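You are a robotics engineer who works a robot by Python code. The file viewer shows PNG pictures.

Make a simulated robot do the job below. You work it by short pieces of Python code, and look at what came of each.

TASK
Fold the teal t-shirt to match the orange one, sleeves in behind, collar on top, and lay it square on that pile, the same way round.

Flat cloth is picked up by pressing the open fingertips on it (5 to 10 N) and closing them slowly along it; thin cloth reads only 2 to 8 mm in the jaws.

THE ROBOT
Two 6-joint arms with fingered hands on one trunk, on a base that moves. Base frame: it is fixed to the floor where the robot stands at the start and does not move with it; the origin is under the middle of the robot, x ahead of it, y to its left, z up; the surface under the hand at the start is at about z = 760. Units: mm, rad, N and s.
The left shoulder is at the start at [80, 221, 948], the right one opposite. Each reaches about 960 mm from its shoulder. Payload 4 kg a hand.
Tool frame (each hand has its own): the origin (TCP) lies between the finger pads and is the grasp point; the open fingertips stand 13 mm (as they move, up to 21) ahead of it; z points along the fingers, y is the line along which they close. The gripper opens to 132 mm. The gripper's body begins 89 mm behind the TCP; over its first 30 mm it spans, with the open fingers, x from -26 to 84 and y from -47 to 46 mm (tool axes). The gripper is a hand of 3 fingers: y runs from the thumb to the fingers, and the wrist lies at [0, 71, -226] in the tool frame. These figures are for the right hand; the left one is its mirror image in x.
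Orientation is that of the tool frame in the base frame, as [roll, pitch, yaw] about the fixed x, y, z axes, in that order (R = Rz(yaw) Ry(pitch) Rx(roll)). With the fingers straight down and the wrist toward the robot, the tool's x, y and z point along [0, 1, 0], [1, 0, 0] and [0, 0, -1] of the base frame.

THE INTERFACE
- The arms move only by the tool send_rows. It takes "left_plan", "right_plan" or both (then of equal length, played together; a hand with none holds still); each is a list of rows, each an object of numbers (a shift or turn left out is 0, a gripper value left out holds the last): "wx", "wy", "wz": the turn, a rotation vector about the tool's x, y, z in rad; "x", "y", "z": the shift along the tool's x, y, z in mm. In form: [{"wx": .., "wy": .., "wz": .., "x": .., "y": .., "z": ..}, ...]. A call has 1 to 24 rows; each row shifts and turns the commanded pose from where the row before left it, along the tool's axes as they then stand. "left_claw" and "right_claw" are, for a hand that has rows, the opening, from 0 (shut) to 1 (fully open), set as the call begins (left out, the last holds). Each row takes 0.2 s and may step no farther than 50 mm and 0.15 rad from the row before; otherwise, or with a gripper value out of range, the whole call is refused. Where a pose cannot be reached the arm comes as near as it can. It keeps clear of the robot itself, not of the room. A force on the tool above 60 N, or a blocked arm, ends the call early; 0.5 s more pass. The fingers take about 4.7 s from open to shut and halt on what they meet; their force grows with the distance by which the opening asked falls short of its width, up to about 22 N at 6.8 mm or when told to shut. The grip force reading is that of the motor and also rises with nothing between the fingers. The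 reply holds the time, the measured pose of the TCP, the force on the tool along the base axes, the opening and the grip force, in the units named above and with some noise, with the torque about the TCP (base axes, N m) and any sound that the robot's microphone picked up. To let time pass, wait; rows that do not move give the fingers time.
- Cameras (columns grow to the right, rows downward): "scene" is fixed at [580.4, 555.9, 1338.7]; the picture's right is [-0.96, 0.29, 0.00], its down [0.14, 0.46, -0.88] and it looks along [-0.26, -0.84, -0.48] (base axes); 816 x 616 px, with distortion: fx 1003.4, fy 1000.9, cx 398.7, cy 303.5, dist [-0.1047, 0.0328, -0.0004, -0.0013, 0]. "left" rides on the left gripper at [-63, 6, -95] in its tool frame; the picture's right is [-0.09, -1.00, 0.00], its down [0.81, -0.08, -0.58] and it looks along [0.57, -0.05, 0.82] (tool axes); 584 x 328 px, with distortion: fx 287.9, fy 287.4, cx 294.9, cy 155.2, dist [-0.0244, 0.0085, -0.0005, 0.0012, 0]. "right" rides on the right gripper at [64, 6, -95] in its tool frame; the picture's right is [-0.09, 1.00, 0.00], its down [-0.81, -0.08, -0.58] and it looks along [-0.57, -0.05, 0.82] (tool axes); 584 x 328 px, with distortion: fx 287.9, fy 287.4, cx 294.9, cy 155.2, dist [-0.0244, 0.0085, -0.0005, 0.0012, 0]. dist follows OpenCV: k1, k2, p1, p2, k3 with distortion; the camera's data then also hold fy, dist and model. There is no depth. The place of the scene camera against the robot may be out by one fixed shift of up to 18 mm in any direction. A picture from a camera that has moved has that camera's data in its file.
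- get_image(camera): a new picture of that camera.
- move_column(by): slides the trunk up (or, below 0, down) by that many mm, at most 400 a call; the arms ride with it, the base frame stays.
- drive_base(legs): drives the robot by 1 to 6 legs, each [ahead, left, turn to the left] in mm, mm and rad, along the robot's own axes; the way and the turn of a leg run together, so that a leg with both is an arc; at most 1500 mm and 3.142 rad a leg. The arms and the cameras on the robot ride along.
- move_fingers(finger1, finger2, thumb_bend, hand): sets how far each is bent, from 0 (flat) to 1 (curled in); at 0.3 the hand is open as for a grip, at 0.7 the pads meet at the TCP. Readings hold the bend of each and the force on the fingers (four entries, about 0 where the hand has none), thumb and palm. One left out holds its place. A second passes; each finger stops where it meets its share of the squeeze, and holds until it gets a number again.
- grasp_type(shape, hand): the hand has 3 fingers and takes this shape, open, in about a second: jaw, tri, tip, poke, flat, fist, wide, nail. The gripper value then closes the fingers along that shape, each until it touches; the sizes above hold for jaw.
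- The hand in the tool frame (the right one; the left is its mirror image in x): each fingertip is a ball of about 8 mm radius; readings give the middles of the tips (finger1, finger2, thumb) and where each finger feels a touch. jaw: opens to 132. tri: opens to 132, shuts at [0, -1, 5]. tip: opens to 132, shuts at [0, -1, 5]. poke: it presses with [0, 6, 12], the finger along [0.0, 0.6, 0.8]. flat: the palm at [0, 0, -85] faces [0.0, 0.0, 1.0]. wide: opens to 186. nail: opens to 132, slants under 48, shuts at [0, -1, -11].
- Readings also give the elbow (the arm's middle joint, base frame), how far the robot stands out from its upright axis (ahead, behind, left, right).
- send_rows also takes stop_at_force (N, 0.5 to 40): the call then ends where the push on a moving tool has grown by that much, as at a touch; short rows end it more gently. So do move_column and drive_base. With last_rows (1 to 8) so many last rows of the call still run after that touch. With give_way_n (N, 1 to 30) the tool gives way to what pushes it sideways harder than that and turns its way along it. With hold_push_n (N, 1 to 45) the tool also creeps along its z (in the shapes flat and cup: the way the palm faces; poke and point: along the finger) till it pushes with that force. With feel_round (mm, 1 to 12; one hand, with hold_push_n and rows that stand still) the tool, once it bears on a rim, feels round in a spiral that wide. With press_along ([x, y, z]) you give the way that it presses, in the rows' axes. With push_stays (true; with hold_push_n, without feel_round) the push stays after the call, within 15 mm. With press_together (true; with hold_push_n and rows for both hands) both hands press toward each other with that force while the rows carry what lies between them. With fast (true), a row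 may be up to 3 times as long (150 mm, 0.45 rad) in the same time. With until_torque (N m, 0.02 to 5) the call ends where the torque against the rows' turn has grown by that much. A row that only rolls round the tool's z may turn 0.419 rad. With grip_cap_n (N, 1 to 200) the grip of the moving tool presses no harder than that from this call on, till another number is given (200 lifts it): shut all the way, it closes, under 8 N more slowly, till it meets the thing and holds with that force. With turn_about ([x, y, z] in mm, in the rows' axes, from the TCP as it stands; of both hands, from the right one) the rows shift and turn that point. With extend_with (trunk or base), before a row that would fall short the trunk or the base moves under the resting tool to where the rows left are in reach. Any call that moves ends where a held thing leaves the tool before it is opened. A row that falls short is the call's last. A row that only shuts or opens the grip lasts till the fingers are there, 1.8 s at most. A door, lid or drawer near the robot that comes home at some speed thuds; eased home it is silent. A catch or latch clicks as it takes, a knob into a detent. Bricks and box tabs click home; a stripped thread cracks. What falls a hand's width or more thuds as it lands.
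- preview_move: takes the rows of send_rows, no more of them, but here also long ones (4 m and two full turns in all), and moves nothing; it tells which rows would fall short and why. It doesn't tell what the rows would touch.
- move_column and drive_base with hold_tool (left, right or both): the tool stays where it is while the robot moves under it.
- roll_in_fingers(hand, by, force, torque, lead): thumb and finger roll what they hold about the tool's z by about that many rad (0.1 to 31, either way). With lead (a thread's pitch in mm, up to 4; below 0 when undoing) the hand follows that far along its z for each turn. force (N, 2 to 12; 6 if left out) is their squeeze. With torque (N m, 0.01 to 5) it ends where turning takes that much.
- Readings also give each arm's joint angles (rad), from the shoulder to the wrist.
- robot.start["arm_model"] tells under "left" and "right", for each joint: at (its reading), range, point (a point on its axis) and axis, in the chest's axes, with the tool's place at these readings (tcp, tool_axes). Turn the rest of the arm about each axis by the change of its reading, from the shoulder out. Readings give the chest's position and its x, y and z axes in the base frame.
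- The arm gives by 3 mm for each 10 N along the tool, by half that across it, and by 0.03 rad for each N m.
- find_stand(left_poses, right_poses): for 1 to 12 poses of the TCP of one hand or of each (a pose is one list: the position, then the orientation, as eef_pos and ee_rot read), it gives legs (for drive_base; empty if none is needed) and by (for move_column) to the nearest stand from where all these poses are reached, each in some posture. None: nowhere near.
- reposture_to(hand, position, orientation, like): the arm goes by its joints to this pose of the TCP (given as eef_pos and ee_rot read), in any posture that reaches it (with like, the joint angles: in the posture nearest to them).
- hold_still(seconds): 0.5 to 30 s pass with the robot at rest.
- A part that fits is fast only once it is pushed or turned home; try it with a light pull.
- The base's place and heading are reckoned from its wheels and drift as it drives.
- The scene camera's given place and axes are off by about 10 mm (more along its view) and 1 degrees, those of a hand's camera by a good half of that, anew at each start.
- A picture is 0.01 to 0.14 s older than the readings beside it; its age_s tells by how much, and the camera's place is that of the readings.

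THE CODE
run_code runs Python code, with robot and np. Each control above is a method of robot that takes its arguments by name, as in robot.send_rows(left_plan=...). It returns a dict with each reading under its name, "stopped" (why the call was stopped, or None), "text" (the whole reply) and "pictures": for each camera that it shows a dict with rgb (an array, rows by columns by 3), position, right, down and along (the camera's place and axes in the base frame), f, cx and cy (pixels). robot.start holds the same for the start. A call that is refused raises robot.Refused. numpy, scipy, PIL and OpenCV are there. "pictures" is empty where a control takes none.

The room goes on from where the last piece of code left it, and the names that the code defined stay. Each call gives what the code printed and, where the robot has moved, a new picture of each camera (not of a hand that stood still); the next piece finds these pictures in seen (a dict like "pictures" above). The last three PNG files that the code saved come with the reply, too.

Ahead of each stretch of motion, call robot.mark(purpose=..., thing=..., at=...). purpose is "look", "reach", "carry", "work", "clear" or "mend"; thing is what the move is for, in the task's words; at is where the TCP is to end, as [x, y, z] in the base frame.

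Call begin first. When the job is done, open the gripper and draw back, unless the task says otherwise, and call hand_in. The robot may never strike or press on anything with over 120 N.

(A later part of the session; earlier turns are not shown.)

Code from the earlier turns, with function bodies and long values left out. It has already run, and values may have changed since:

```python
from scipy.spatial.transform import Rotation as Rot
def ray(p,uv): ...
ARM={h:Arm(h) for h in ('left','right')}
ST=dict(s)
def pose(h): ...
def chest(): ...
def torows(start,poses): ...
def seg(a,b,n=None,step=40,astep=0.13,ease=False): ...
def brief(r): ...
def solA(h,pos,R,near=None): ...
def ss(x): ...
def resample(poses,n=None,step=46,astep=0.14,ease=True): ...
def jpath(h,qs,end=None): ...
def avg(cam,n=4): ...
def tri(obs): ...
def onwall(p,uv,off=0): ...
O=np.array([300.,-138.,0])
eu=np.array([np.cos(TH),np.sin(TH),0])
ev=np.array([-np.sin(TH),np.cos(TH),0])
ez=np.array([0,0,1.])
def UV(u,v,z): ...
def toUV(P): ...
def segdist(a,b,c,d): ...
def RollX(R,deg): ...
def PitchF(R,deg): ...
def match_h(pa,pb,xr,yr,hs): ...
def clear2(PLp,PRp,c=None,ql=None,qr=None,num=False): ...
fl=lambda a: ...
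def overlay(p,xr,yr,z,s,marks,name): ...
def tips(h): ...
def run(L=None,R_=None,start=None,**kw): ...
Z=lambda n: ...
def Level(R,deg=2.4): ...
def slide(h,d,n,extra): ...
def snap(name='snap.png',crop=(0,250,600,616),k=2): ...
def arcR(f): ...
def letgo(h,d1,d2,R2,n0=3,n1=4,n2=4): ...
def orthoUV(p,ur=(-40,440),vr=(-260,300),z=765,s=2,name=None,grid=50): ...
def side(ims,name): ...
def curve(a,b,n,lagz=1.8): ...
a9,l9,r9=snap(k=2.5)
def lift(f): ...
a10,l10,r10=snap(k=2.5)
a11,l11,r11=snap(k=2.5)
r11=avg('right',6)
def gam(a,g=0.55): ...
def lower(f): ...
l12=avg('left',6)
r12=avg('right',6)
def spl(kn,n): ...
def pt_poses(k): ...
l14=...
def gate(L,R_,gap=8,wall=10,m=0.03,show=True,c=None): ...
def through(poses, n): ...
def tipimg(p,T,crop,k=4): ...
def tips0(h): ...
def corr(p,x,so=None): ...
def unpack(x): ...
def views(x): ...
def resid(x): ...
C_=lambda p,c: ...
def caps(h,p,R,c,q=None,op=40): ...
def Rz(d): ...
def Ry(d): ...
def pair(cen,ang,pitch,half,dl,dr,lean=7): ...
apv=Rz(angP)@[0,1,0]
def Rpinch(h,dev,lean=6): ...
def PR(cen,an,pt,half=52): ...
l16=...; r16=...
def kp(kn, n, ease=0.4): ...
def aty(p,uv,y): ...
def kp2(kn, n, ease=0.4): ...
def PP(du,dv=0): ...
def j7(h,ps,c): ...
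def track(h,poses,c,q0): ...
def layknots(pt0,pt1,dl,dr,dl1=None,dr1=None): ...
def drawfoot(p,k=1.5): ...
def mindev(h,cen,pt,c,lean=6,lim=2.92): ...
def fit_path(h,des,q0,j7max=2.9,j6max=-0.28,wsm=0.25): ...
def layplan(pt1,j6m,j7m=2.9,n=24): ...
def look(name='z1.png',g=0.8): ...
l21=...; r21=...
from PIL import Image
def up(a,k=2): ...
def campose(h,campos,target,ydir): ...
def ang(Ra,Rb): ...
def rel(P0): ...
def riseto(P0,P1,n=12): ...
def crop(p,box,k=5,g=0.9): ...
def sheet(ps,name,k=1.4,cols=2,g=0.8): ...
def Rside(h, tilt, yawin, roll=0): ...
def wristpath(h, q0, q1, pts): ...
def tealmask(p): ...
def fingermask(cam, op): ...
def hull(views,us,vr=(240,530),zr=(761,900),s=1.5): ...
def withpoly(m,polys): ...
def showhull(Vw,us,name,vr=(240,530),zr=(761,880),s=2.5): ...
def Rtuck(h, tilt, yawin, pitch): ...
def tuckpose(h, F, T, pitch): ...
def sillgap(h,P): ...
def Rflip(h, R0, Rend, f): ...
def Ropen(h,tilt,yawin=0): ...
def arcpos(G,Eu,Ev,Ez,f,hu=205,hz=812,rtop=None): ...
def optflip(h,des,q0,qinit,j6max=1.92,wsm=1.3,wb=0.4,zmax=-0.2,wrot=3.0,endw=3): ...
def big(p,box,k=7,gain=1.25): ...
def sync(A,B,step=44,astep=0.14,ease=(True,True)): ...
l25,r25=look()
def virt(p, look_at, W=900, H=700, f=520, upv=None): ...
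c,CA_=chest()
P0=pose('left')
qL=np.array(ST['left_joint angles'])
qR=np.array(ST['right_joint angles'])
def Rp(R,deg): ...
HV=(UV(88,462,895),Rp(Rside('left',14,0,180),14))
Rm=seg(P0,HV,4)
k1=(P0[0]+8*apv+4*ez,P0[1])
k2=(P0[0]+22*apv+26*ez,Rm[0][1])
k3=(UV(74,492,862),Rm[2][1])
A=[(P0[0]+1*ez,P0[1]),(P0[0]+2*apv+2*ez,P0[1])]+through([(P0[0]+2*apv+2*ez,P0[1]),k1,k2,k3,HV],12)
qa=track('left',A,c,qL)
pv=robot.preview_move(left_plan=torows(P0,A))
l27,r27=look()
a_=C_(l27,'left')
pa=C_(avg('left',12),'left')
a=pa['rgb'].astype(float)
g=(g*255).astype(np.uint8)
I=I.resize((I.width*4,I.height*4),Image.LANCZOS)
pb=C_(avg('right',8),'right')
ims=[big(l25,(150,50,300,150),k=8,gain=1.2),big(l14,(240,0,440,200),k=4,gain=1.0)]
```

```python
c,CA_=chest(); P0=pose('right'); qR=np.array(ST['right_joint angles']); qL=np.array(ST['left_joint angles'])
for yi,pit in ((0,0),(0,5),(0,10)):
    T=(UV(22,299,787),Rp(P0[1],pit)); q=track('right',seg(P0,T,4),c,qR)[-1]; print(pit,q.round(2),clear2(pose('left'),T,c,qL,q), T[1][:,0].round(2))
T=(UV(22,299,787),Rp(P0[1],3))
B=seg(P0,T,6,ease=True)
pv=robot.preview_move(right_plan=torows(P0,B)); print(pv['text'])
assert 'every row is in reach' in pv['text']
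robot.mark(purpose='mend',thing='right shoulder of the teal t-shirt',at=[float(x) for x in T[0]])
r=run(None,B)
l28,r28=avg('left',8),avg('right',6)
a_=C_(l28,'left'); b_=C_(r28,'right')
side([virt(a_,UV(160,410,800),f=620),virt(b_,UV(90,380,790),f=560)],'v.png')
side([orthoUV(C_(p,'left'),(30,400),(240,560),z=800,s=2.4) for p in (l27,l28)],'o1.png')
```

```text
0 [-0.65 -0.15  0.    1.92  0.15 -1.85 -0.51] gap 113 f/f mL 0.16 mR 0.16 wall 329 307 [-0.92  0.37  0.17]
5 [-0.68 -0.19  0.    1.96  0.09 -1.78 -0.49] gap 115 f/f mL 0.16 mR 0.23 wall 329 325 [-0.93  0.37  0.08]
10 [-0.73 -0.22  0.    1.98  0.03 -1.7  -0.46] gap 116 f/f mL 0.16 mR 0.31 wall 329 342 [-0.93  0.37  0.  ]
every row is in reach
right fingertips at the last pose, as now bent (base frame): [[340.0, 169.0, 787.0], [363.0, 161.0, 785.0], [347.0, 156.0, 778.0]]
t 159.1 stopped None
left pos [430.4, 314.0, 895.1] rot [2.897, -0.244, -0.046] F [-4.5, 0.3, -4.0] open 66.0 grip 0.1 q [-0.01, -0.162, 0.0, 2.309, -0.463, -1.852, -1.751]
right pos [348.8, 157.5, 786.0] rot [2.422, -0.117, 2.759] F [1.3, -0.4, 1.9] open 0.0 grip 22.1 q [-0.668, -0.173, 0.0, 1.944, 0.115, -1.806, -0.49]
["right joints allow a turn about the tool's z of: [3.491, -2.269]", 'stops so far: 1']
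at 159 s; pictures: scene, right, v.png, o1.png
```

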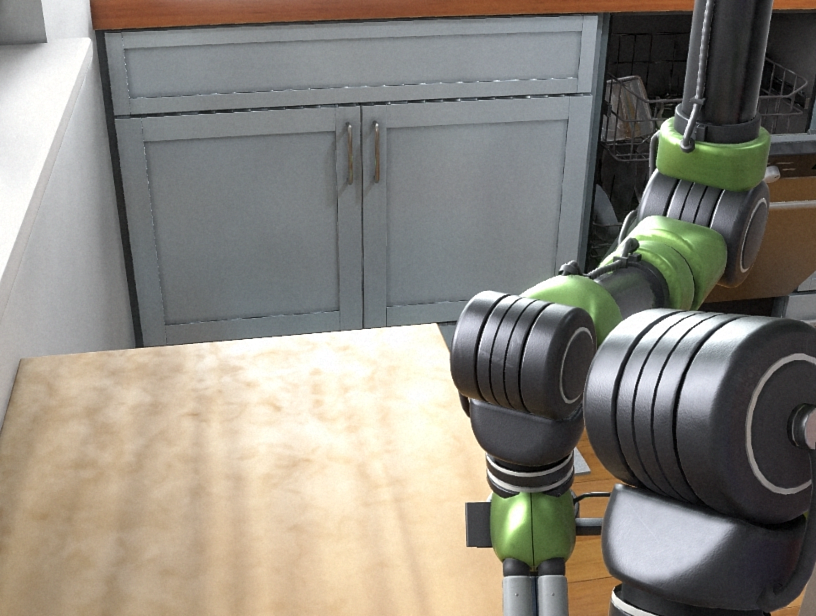

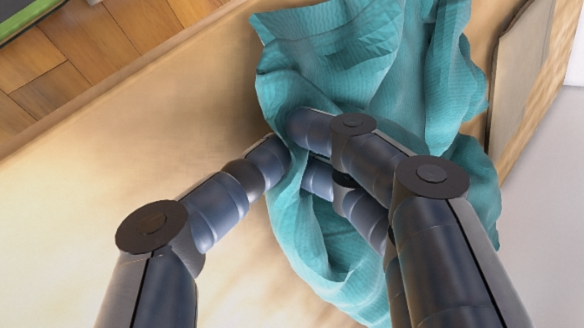

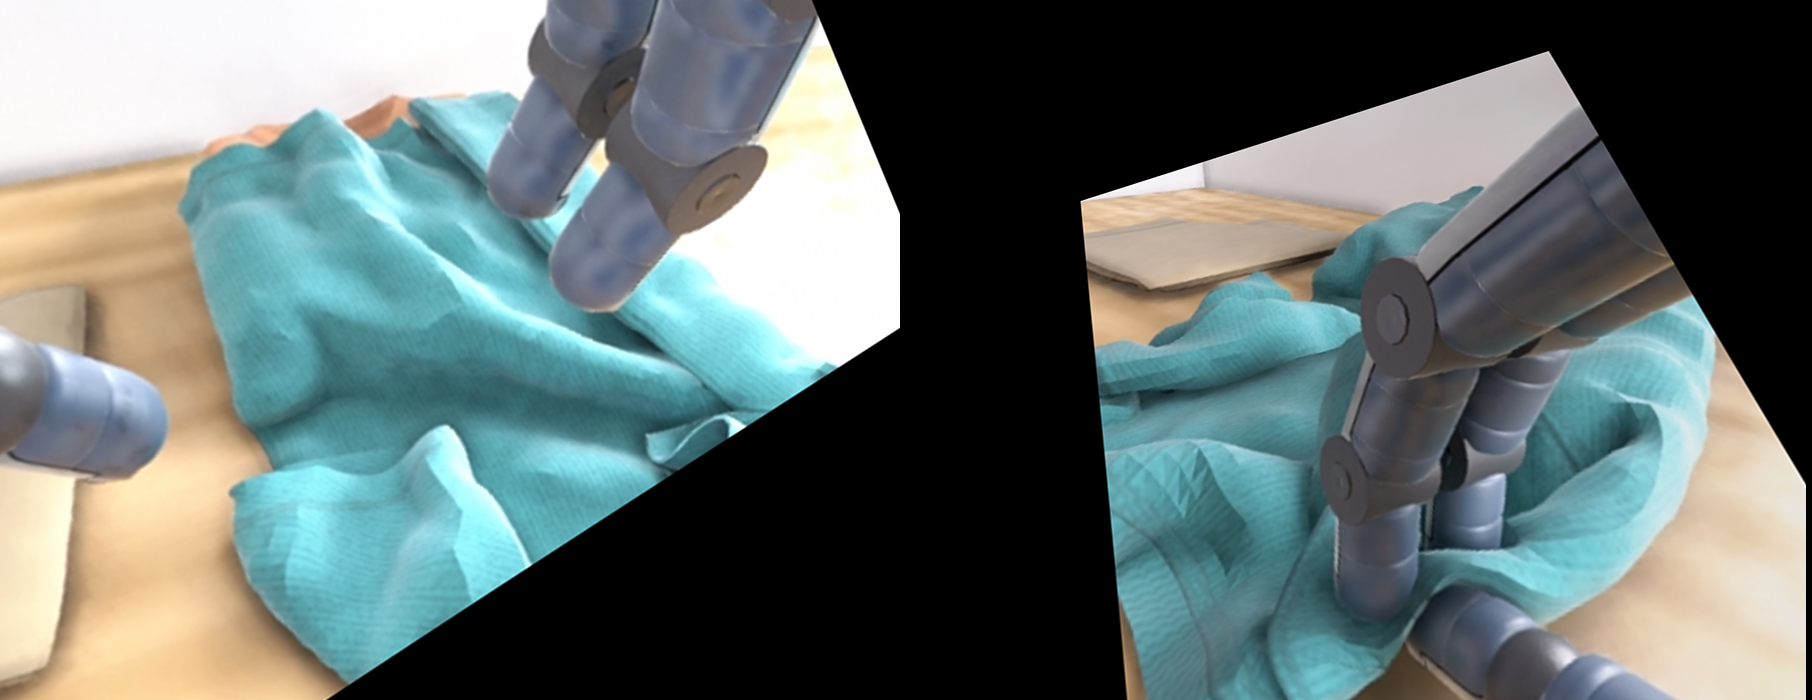

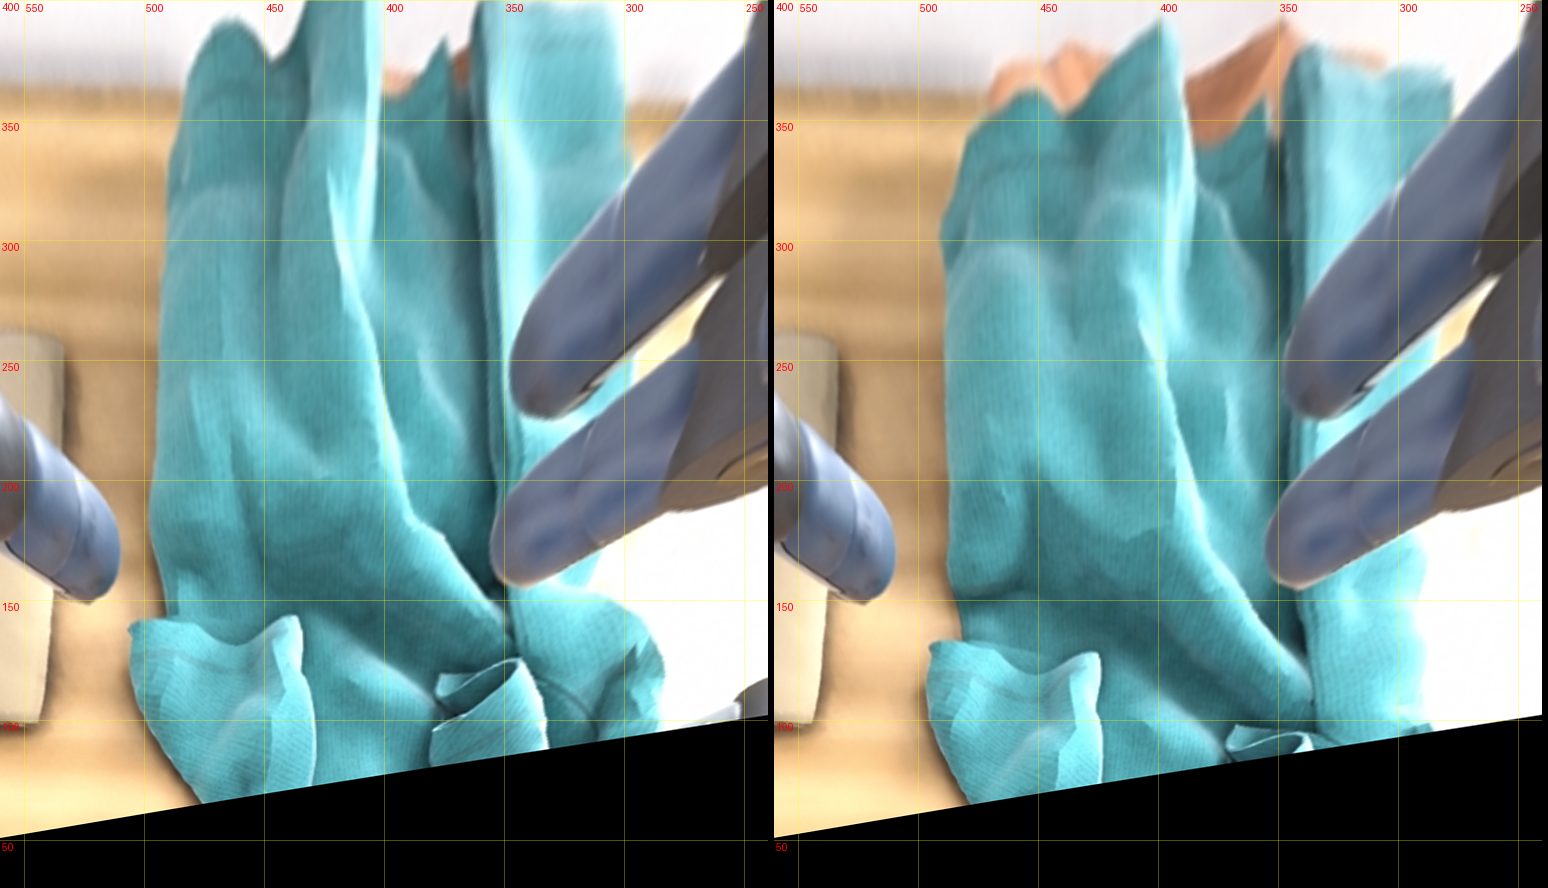

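```python
c,CA_=chest(); qL=np.array(ST['left_joint angles']); qR=np.array(ST['right_joint angles'])
for tilt in (0,10,20):
  for pit in (15,25,35):
    for yw in (0,20):
        R=Rot.from_rotvec(ez*np.radians(yw)).as_matrix()@Rp(Rside('left',tilt,0,180),pit)
        out=[]
        for P in (UV(265,420,880),UV(300,410,820),UV(338,385,820)):
            q=track('left',seg(pose('left'),(P,R),6),c,qL)
            out.append(None if q is None else (round(ARM['left'].margin(q[-1]),2),q[-1][3].round(2),q[-1][5].round(2)))
        print(tilt,pit,yw,[o if o is None else tuple(float(x) for x in o) for o in out])
```

```text
0 15 0 [(0.2, 1.71, -1.81), (0.35, 1.44, -1.66), (0.37, 1.25, -1.63)]
0 15 20 [(-0.01, 1.6, -2.02), (0.13, 1.31, -1.87), (0.18, 1.09, -1.83)]
0 25 0 [(0.33, 1.81, -1.68), (0.46, 1.55, -1.54), (0.48, 1.38, -1.53)]
0 25 20 [(0.08, 1.69, -1.93), (0.22, 1.41, -1.79), (0.24, 1.21, -1.77)]
0 35 0 [(0.47, 1.87, -1.54), (0.6, 1.61, -1.41), (0.6, 1.46, -1.41)]
0 35 20 [(0.18, 1.74, -1.82), (0.31, 1.46, -1.7), (0.32, 1.28, -1.69)]
10 15 0 [(0.23, 1.76, -1.78), (0.39, 1.5, -1.61), (0.42, 1.32, -1.59)]
10 15 20 [(0.04, 1.7, -1.96), (0.21, 1.43, -1.8), (0.24, 1.24, -1.77)]
10 25 0 [(0.38, 1.86, -1.63), (0.54, 1.61, -1.47), (0.55, 1.45, -1.46)]
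10 25 20 [(0.17, 1.79, -1.84), (0.32, 1.53, -1.69), (0.34, 1.36, -1.67)]
10 35 0 [(0.55, 1.93, -1.45), (0.7, 1.67, -1.31), (0.7, 1.53, -1.31)]
10 35 20 [(0.3, 1.85, -1.71), (0.44, 1.58, -1.57), (0.44, 1.42, -1.56)]
20 15 0 [(0.25, 1.77, -1.76), (0.43, 1.52, -1.57), (0.47, 1.35, -1.54)]
20 15 20 [(0.11, 1.77, -1.9), (0.29, 1.51, -1.72), (0.32, 1.34, -1.69)]
20 25 0 [(0.42, 1.87, -1.59), (0.6, 1.63, -1.41), (0.61, 1.48, -1.39)]
20 25 20 [(0.26, 1.86, -1.75), (0.42, 1.61, -1.58), (0.44, 1.45, -1.57)]
20 35 0 [(0.62, 1.94, -1.39), (0.79, 1.69, -1.22), (0.79, 1.56, -1.22)]
20 35 20 [(0.42, 1.92, -1.58), (0.57, 1.66, -1.43), (0.58, 1.52, -1.43)]
at 159 s; pictures: none, as the robot has not moved
```

```python
Rr=Rp(Rside('left',3,0,180),14)
H2=(UV(250,418,872),Rr)
A=curve(pose('left'),H2,8,1.5); qa=track('left',A,c,qL); print(qa[-1].round(2),min(ARM['left'].margin(q) for q in qa),min(clear2(a,pose('right'),c,q,qR,num=True)[0] for a,q in zip(A,qa)))
robot.mark(purpose='mend',thing='hem of the teal t-shirt',at=[float(x) for x in H2[0]])
r=run(A,None,left_claw=0.36)
l29=avg('left',8); a_=C_(l29,'left')
I=Image.fromarray(gam(l29['rgb'],1.1)).rotate(180).resize((584*3,328*3),Image.LANCZOS); I.save('cl.png')
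side([orthoUV(C_(p,'left'),(150,420),(250,540),z=810,s=2.8) for p in (l28,l29)],'o1.png')
print(toUV(np.array(a_['position'])),a_['position'])
```

```text
[-0.23  0.23  0.    1.75 -0.7  -1.81 -1.55] 0.14306501854898523 76.8831713372536
t 161.2 stopped None
left pos [586.4, 254.6, 871.8] rot [3.089, -0.244, -0.064] F [-5.1, -1.0, -3.3] open 47.1 grip 0.1 q [-0.239, 0.23, 0.0, 1.759, -0.702, -1.808, -1.552]
right pos [348.7, 157.9, 786.6] rot [2.422, -0.117, 2.759] F [1.0, -0.5, 1.6] open 0.0 grip 22.1 q [-0.672, -0.175, 0.0, 1.946, 0.115, -1.808, -0.487]
["left joints allow a turn about the tool's z of: [1.396, -0.349]", 'stops so far: 1']
[[169.87 416.75]] [506.94 261.64 938.47]
at 162 s; pictures: scene, left, cl.png, o1.png
```

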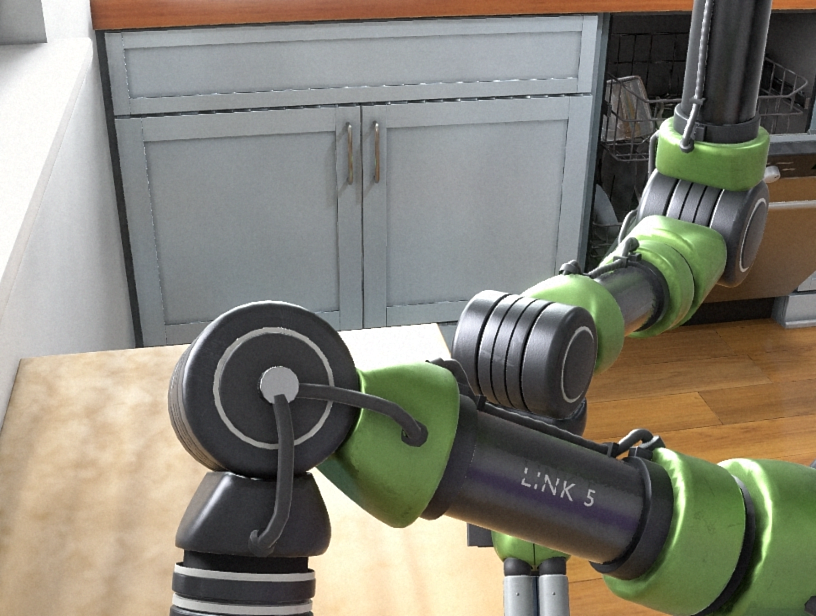

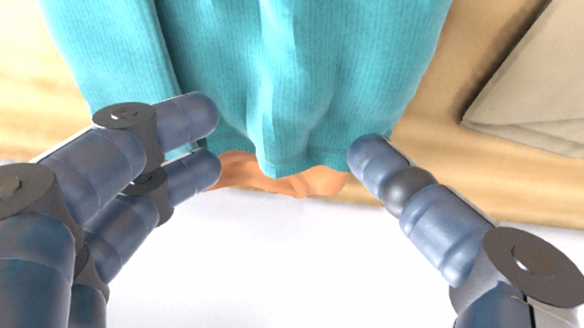

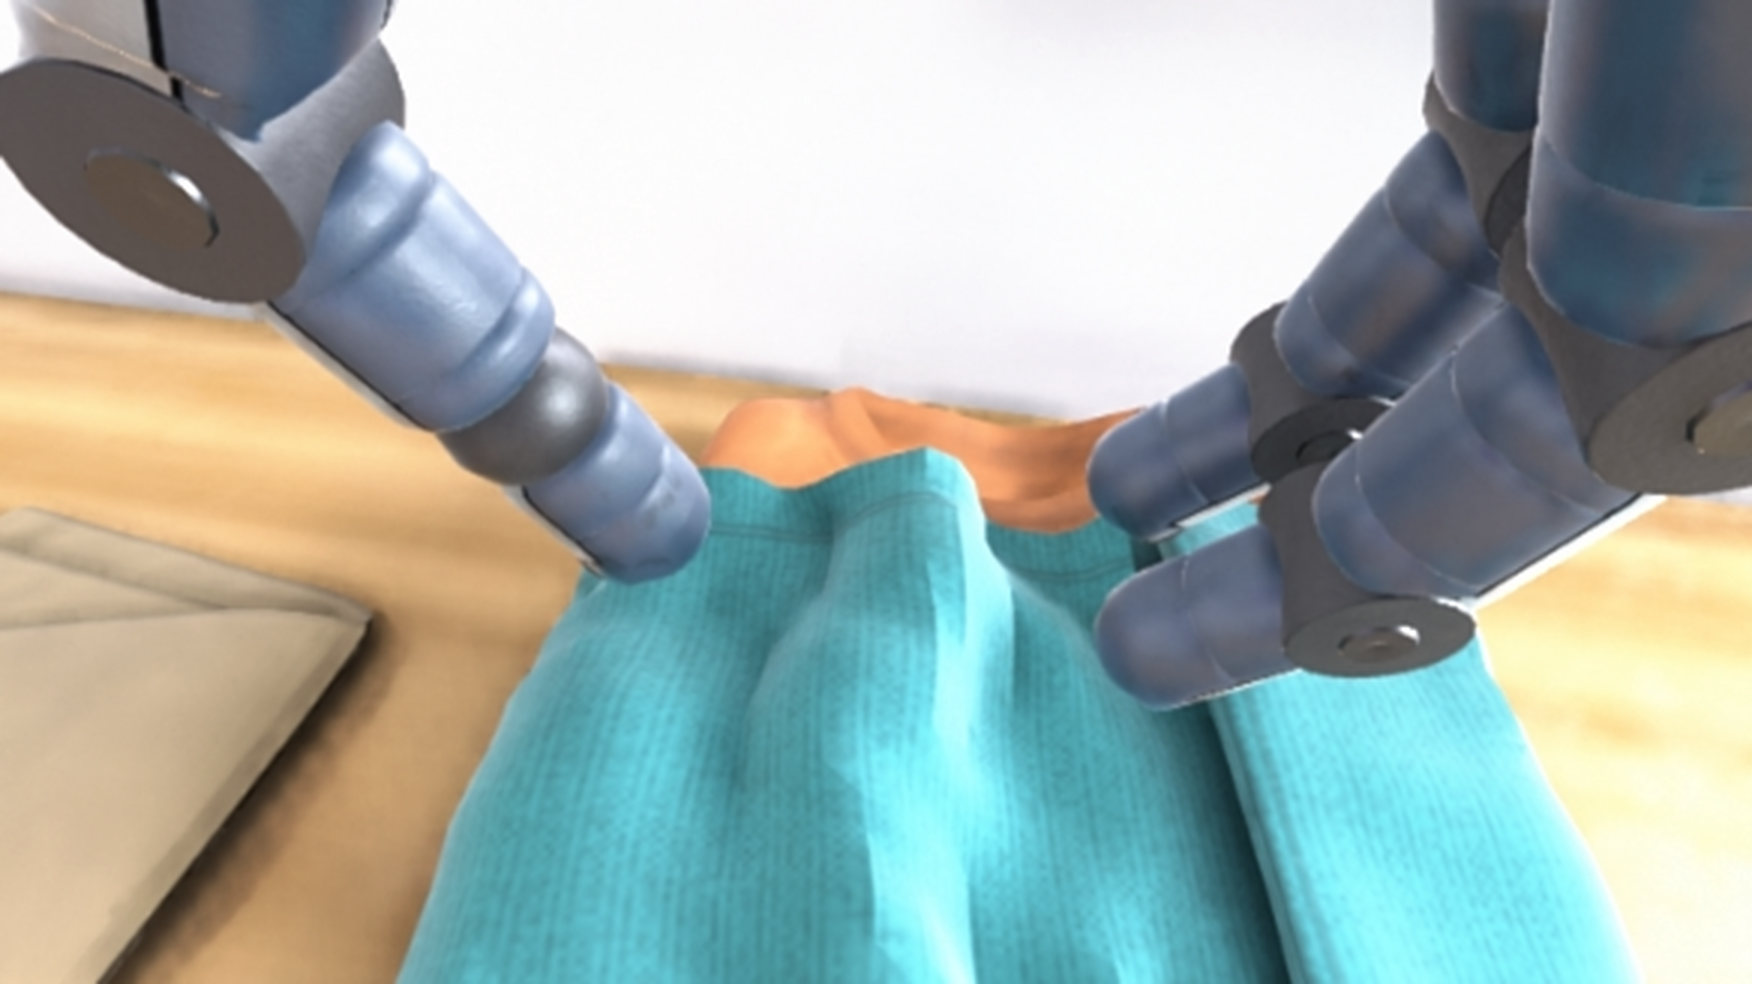

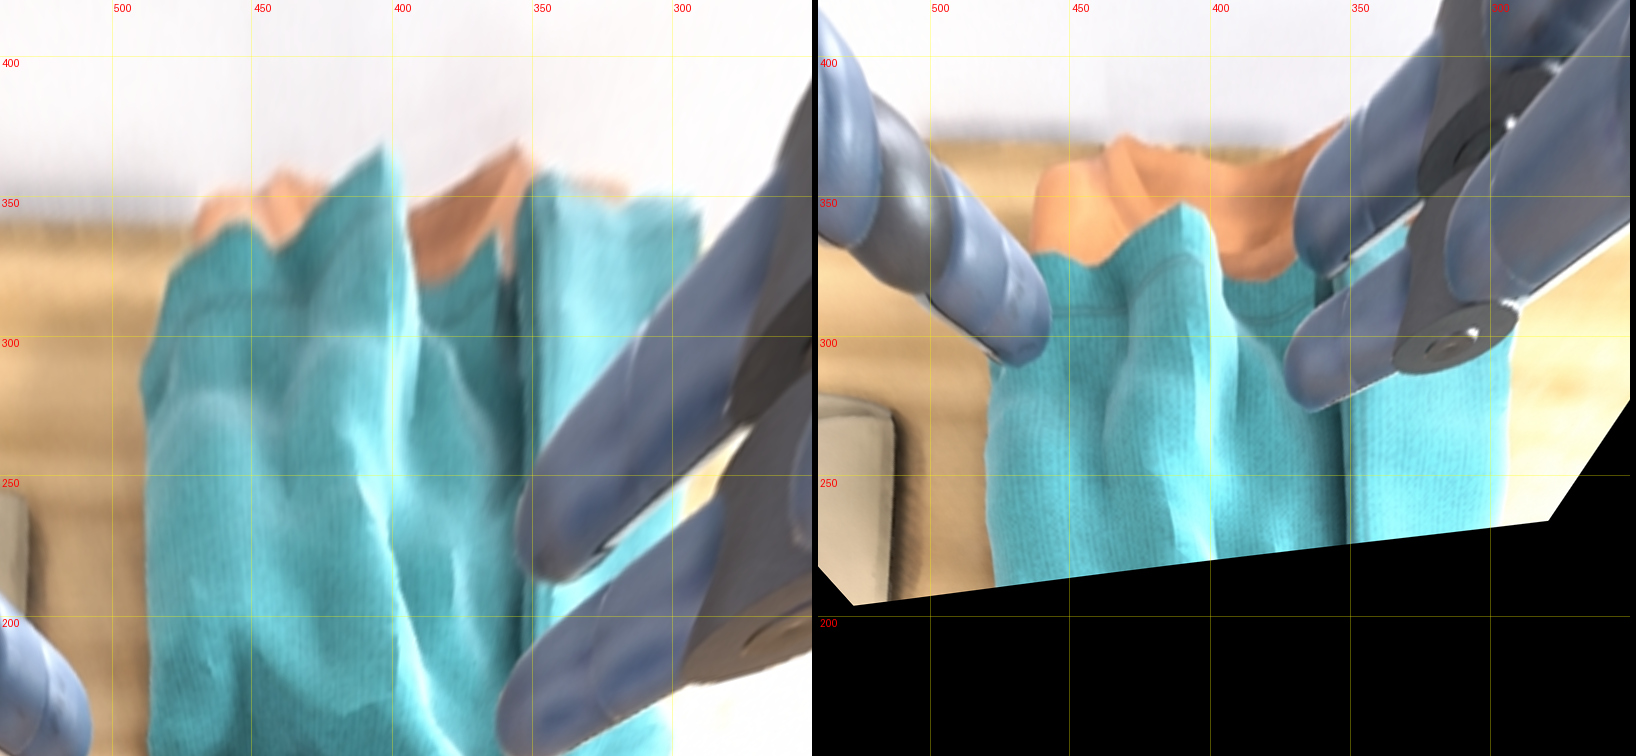

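```python
c,CA_=chest(); qL=np.array(ST['left_joint angles']); qR=np.array(ST['right_joint angles'])
S3,o3=tuckpose('left',UV(272,458,818),UV(272,506,776),12); print(o3,toUV(S3[0]),S3[0][2],S3[1].round(2))
P0=pose('left'); mid=(UV(262,472,846),seg(P0,S3,3)[1][1])
A=through([P0,mid,S3],9); qa=track('left',A,c,qL)
for a,q in zip(A,qa):
    f_=a[0]+a[1]@np.array([0,32,5]); t_=a[0]+a[1]@np.array([0,-32,5]); k_=a[0]+a[1]@np.array([0,-48,-38])
    print('F',toUV(f_).round(),f_[2].round(),'T',toUV(t_).round(),t_[2].round(),'K',toUV(k_).round(),k_[2].round(),round(ARM['left'].margin(q),2))
for tl in (0,-15,-30):
    T=(UV(312,405,828),Rp(Rside('left',tl,0,180),16)); q=track('left',seg(S3,T,8),c,qa[-1])[-1]
    print(tl,q.round(2),clear2(T,(pose('right')[0]+36*eu,pose('right')[1]),c,q,qR))
pv=robot.preview_move(left_plan=torows(P0,A)); print(pv['text'])
assert 'every row is in reach' in pv['text']
robot.mark(purpose='mend',thing='left edge of the teal t-shirt',at=[float(x) for x in S3[0]])
r=run(A,None)
l30=avg('left',8)
virt(C_(l30,'left'),S3[0],W=1300,H=900,f=750).save('v.png')
```

```text
46.78087487640791 [[270.96 485.22]] 800.6806554414785 [[ 0.99 -0.07  0.15]
 [ 0.05 -0.75 -0.66]
 [ 0.16  0.66 -0.74]]
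F [[254. 401.]] 868.0 T [[254. 464.]] 857.0 K [[243. 487.]] 896.0 0.23
F [[257. 416.]] 867.0 T [[256. 477.]] 849.0 K [[246. 504.]] 885.0 0.25
F [[259. 429.]] 864.0 T [[259. 488.]] 840.0 K [[249. 518.]] 873.0 0.28
F [[262. 438.]] 859.0 T [[262. 496.]] 831.0 K [[252. 529.]] 861.0 0.3
F [[264. 444.]] 854.0 T [[264. 499.]] 822.0 K [[255. 534.]] 850.0 0.32
F [[267. 449.]] 847.0 T [[267. 502.]] 812.0 K [[257. 539.]] 838.0 0.35
F [[269. 453.]] 839.0 T [[269. 505.]] 800.0 K [[259. 543.]] 824.0 0.38
F [[270. 456.]] 829.0 T [[270. 506.]] 788.0 K [[261. 545.]] 811.0 0.41
F [[272. 458.]] 818.0 T [[272. 506.]] 776.0 K [[263. 546.]] 797.0 0.45
0 [-0.27  0.36  0.    1.42 -0.74 -1.66 -1.37] gap 58 elb/wr mL 0.35 mR 0.20 wall 106 296
-15 [-0.37  0.42  0.    1.26 -1.   -1.73 -1.26] gap 27 elb/wr mL 0.27 mR 0.20 wall 78 296
-30 [-0.44  0.52  0.    0.99 -1.21 -1.82 -1.12] gap 2 elb/wr mL 0.19 mR 0.20 wall 60 296
every row is in reach
left fingertips at the last pose, as now bent (base frame): [[600.0, 295.0, 815.0], [624.0, 296.0, 819.0], [616.0, 344.0, 776.0]]
t 163.9 stopped None
left pos [613.1, 321.7, 801.6] rot [2.417, -0.156, 0.05] F [-2.4, 0.6, -3.1] open 47.1 grip 0.0 q [0.223, 0.319, 0.0, 1.401, 0.054, -1.569, -1.744]
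right pos [348.8, 158.2, 786.5] rot [2.422, -0.117, 2.759] F [1.5, -0.2, 2.0] open 0.0 grip 21.7 q [-0.672, -0.175, 0.0, 1.948, 0.115, -1.808, -0.487]
["left joints allow a turn about the tool's z of: [1.047, -0.873]", 'stops so far: 1']
at 164 s; pictures: scene, left, v.png
```

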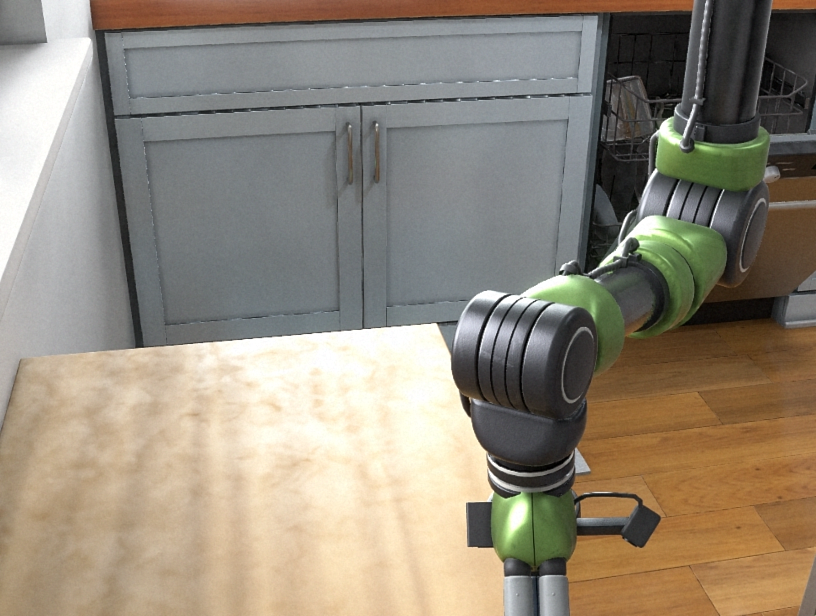

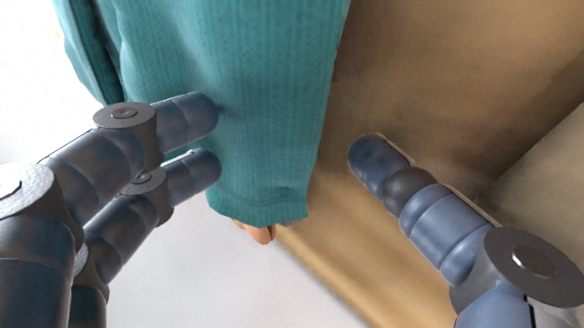

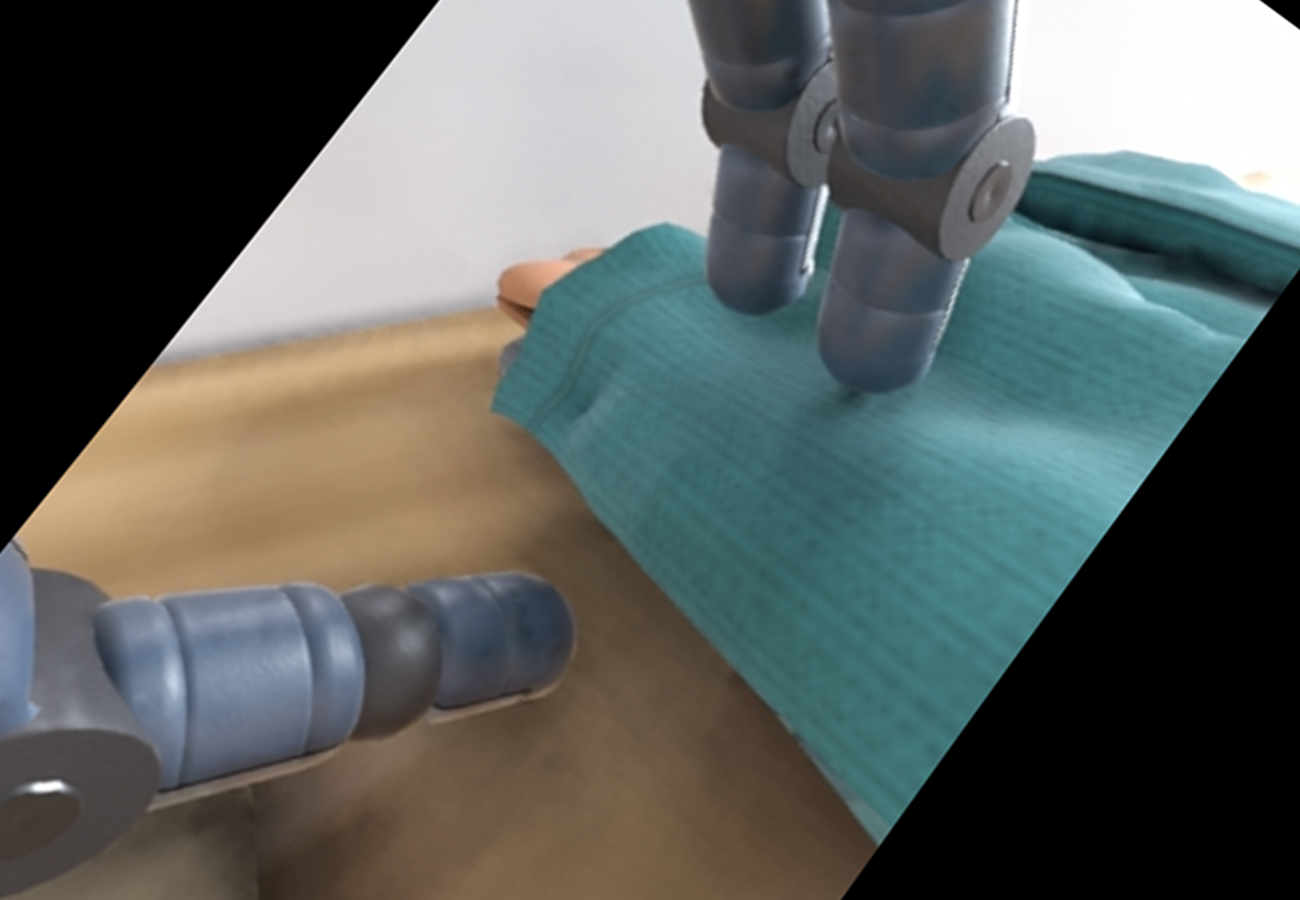

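```python
a_=C_(l30,'left'); m=tealmask(l30)
for row in (20,60,100,130,160,190,212):
    x=np.where(m[row])[0].max(); d=ray(a_,[(x,row)])[0]; p=np.array(a_['position'])
    o=[]
    for v in (486,490,494):
        t=(v-(p-O)@ev)/(d@ev); X=p+t*d; o.append((int(np.ravel(toUV(X))[0]),v,int(X[2])))
    print(row,x,o)
X,e=tri([(a_,np.array([308,216.])),(C_(l28,'left'),np.array([0,0.]))]) if False else (None,None)
print([np.r_[np.ravel(toUV(t)).round(),t[2].round()] for t in tips('left')])
```

```text
20 343 [(225, 486, 779), (222, 490, 786), (219, 494, 793)]
60 334 [(238, 486, 780), (234, 490, 787), (230, 494, 793)]
100 326 [(254, 486, 780), (248, 490, 786), (243, 494, 793)]
130 321 [(270, 486, 779), (263, 490, 786), (256, 494, 792)]
160 315 [(288, 486, 778), (279, 490, 785), (271, 494, 792)]
190 306 [(309, 486, 781), (298, 490, 788), (288, 494, 794)]
212 306 [(335, 486, 776), (322, 490, 783), (310, 494, 790)]
[array([260., 458., 816.]), array([283., 460., 821.]), array([271., 508., 778.])]
at 164 s; pictures: none, as the robot has not moved
```

```python
def thumbpose(u,v,z,tilt,op,pitch=12):
    t=np.radians(tilt); T=UV(u,v,z); F=T+(op+17)*(-ev*np.cos(t)+ez*np.sin(t))
    return tuckpose('left',F,T,pitch)[0]
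P0=pose('left')
I1=thumbpose(272,492,774.5,55,47)
A=seg(P0,I1,4,ease=True)
I2=thumbpose(272,489,798,55,0)
Acl=seg(I1,I2,9)+[I2]*3
qa=track('left',A+Acl,c,np.array(ST['left_joint angles'])); print(min(ARM['left'].margin(q) for q in qa))
robot.mark(purpose='mend',thing='left edge of the teal t-shirt',at=[float(x) for x in I2[0]])
r=run(A,None)
l31a=robot.get_image(camera='left')['pictures']['left']
r=run(Acl,None,left_claw=0.0)
l31=avg('left',6)
side([virt(C_(p,'left'),I2[0],W=900,H=700,f=620) for p in (l31a,l31)],'v.png')
print([np.r_[np.ravel(toUV(t)).round(),t[2].round()] for t in tips('left')])
```

```text
0.4339322182902734
t 165.2 stopped None
left pos [613.6, 312.8, 802.6] rot [2.168, -0.12, 0.084] F [-1.6, 2.3, -2.7] open 47.1 grip 0.0 q [0.298, 0.367, 0.0, 1.251, 0.295, -1.56, -1.799]
right pos [348.7, 158.3, 786.5] rot [2.422, -0.117, 2.759] F [1.3, -0.3, 2.1] open 0.0 grip 22.2 q [-0.672, -0.175, 0.0, 1.948, 0.115, -1.808, -0.487]
["left joints allow a turn about the tool's z of: [1.047, -1.047]", 'stops so far: 1']
t 168.0 stopped None
left pos [613.9, 323.7, 807.8] rot [2.173, -0.122, 0.083] F [-1.6, 0.5, -3.1] open 0.0 grip 22.2 q [0.316, 0.374, 0.0, 1.257, 0.291, -1.574, -1.813]
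right pos [348.7, 158.2, 786.5] rot [2.422, -0.117, 2.759] F [1.2, -0.2, 2.2] open 0.0 grip 21.9 q [-0.672, -0.175, 0.0, 1.948, 0.115, -1.808, -0.487]
["left joints allow a turn about the tool's z of: [1.047, -1.047]", 'stops so far: 1']
[array([260., 477., 806.]), array([284., 484., 810.]), array([272., 488., 800.])]
at 168 s; pictures: scene, left, v.png
```

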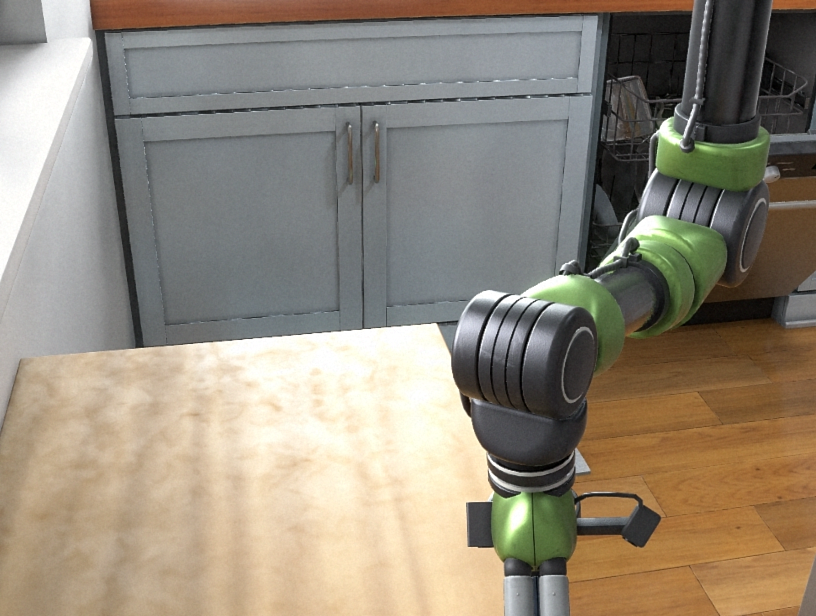

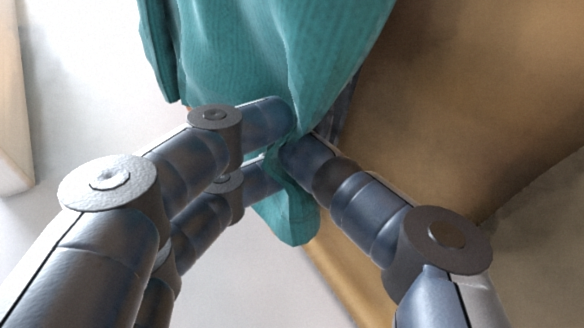

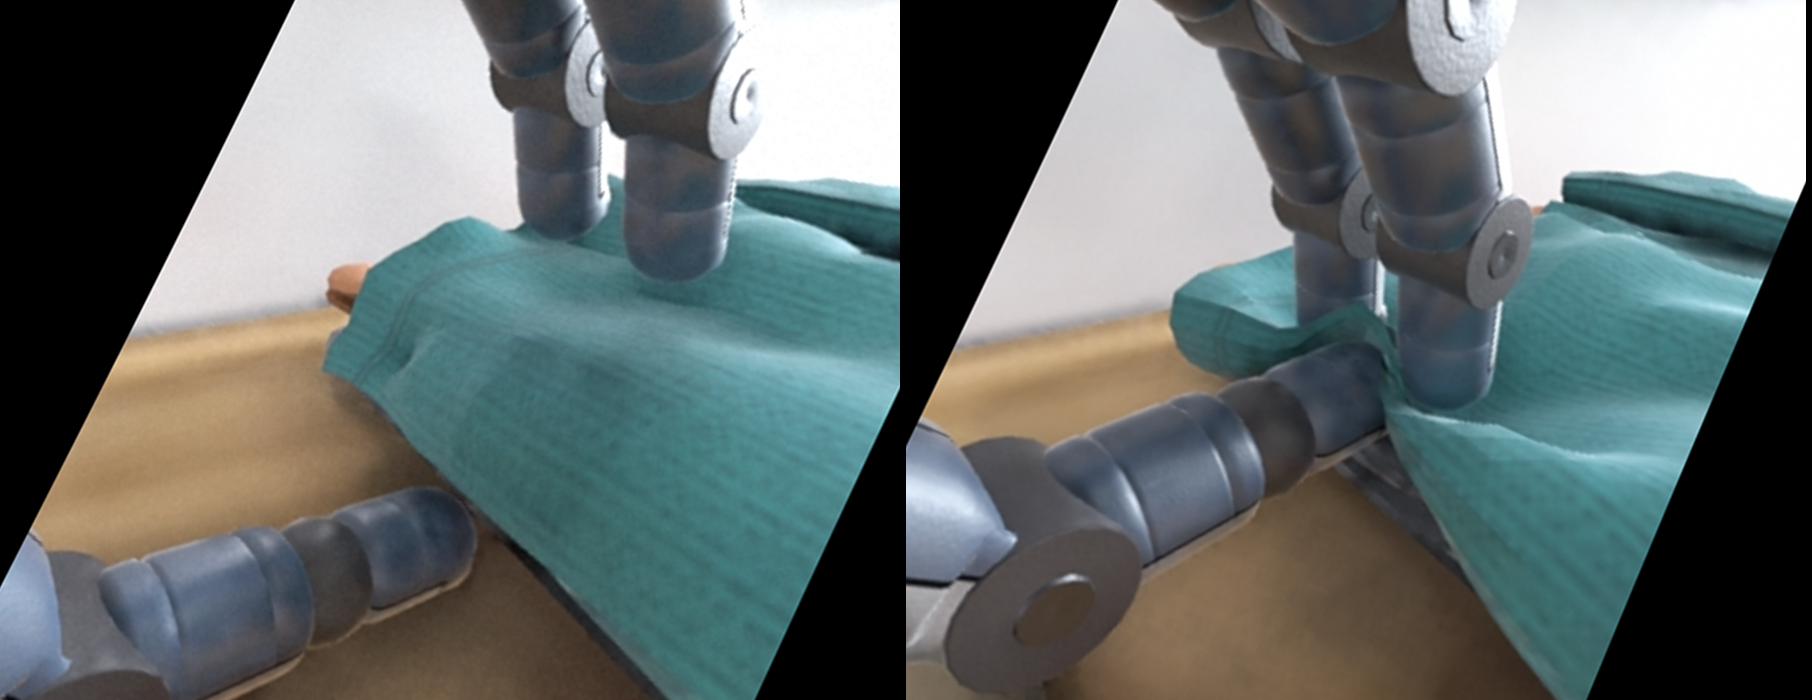

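```python
PL=pose('left'); PR=pose('right')
TL=(UV(311,512,826),Rp(Rside('left',30,0,180),14)); TR=(PR[0]+35*eu+4*ev+2*ez,PR[1])
A=seg(PL,TL,8,ease=True); B=seg(PR,TR,8,ease=True)
qa=track('left',A,c,np.array(ST['left_joint angles'])); print(min(ARM['left'].margin(q) for q in qa))
robot.mark(purpose='mend',thing='teal t-shirt',at=[float(x) for x in TL[0]])
r=run(A,B)
l32,r32=avg('left',6),avg('right',4)
side([virt(C_(l32,'left'),UV(320,430,810),f=520),virt(C_(r32,'right'),UV(120,380,790),f=560)],'v.png')
side([orthoUV(C_(p,'left'),(200,440),(250,540),z=812,s=2.8) for p in (l29,l32)],'o1.png')
```

```text
0.43869516982786205
t 170.2 stopped None
left pos [656.1, 343.7, 826.1] rot [2.615, -0.244, -0.057] F [-4.3, -0.3, -4.3] open 0.0 grip 22.2 q [0.178, 0.398, 0.0, 1.388, -0.11, -1.506, -1.798]
right pos [384.1, 159.4, 788.7] rot [2.422, -0.117, 2.76] F [1.4, 0.3, 1.9] open 0.0 grip 22.2 q [-0.611, -0.096, 0.0, 1.88, 0.113, -1.824, -0.55]
["left joints allow a turn about the tool's z of: [1.047, -1.047]", "right joints allow a turn about the tool's z of: [3.665, -2.094]", 'stops so far: 1']
at 170 s; pictures: scene, right, left, v.png, o1.png
```

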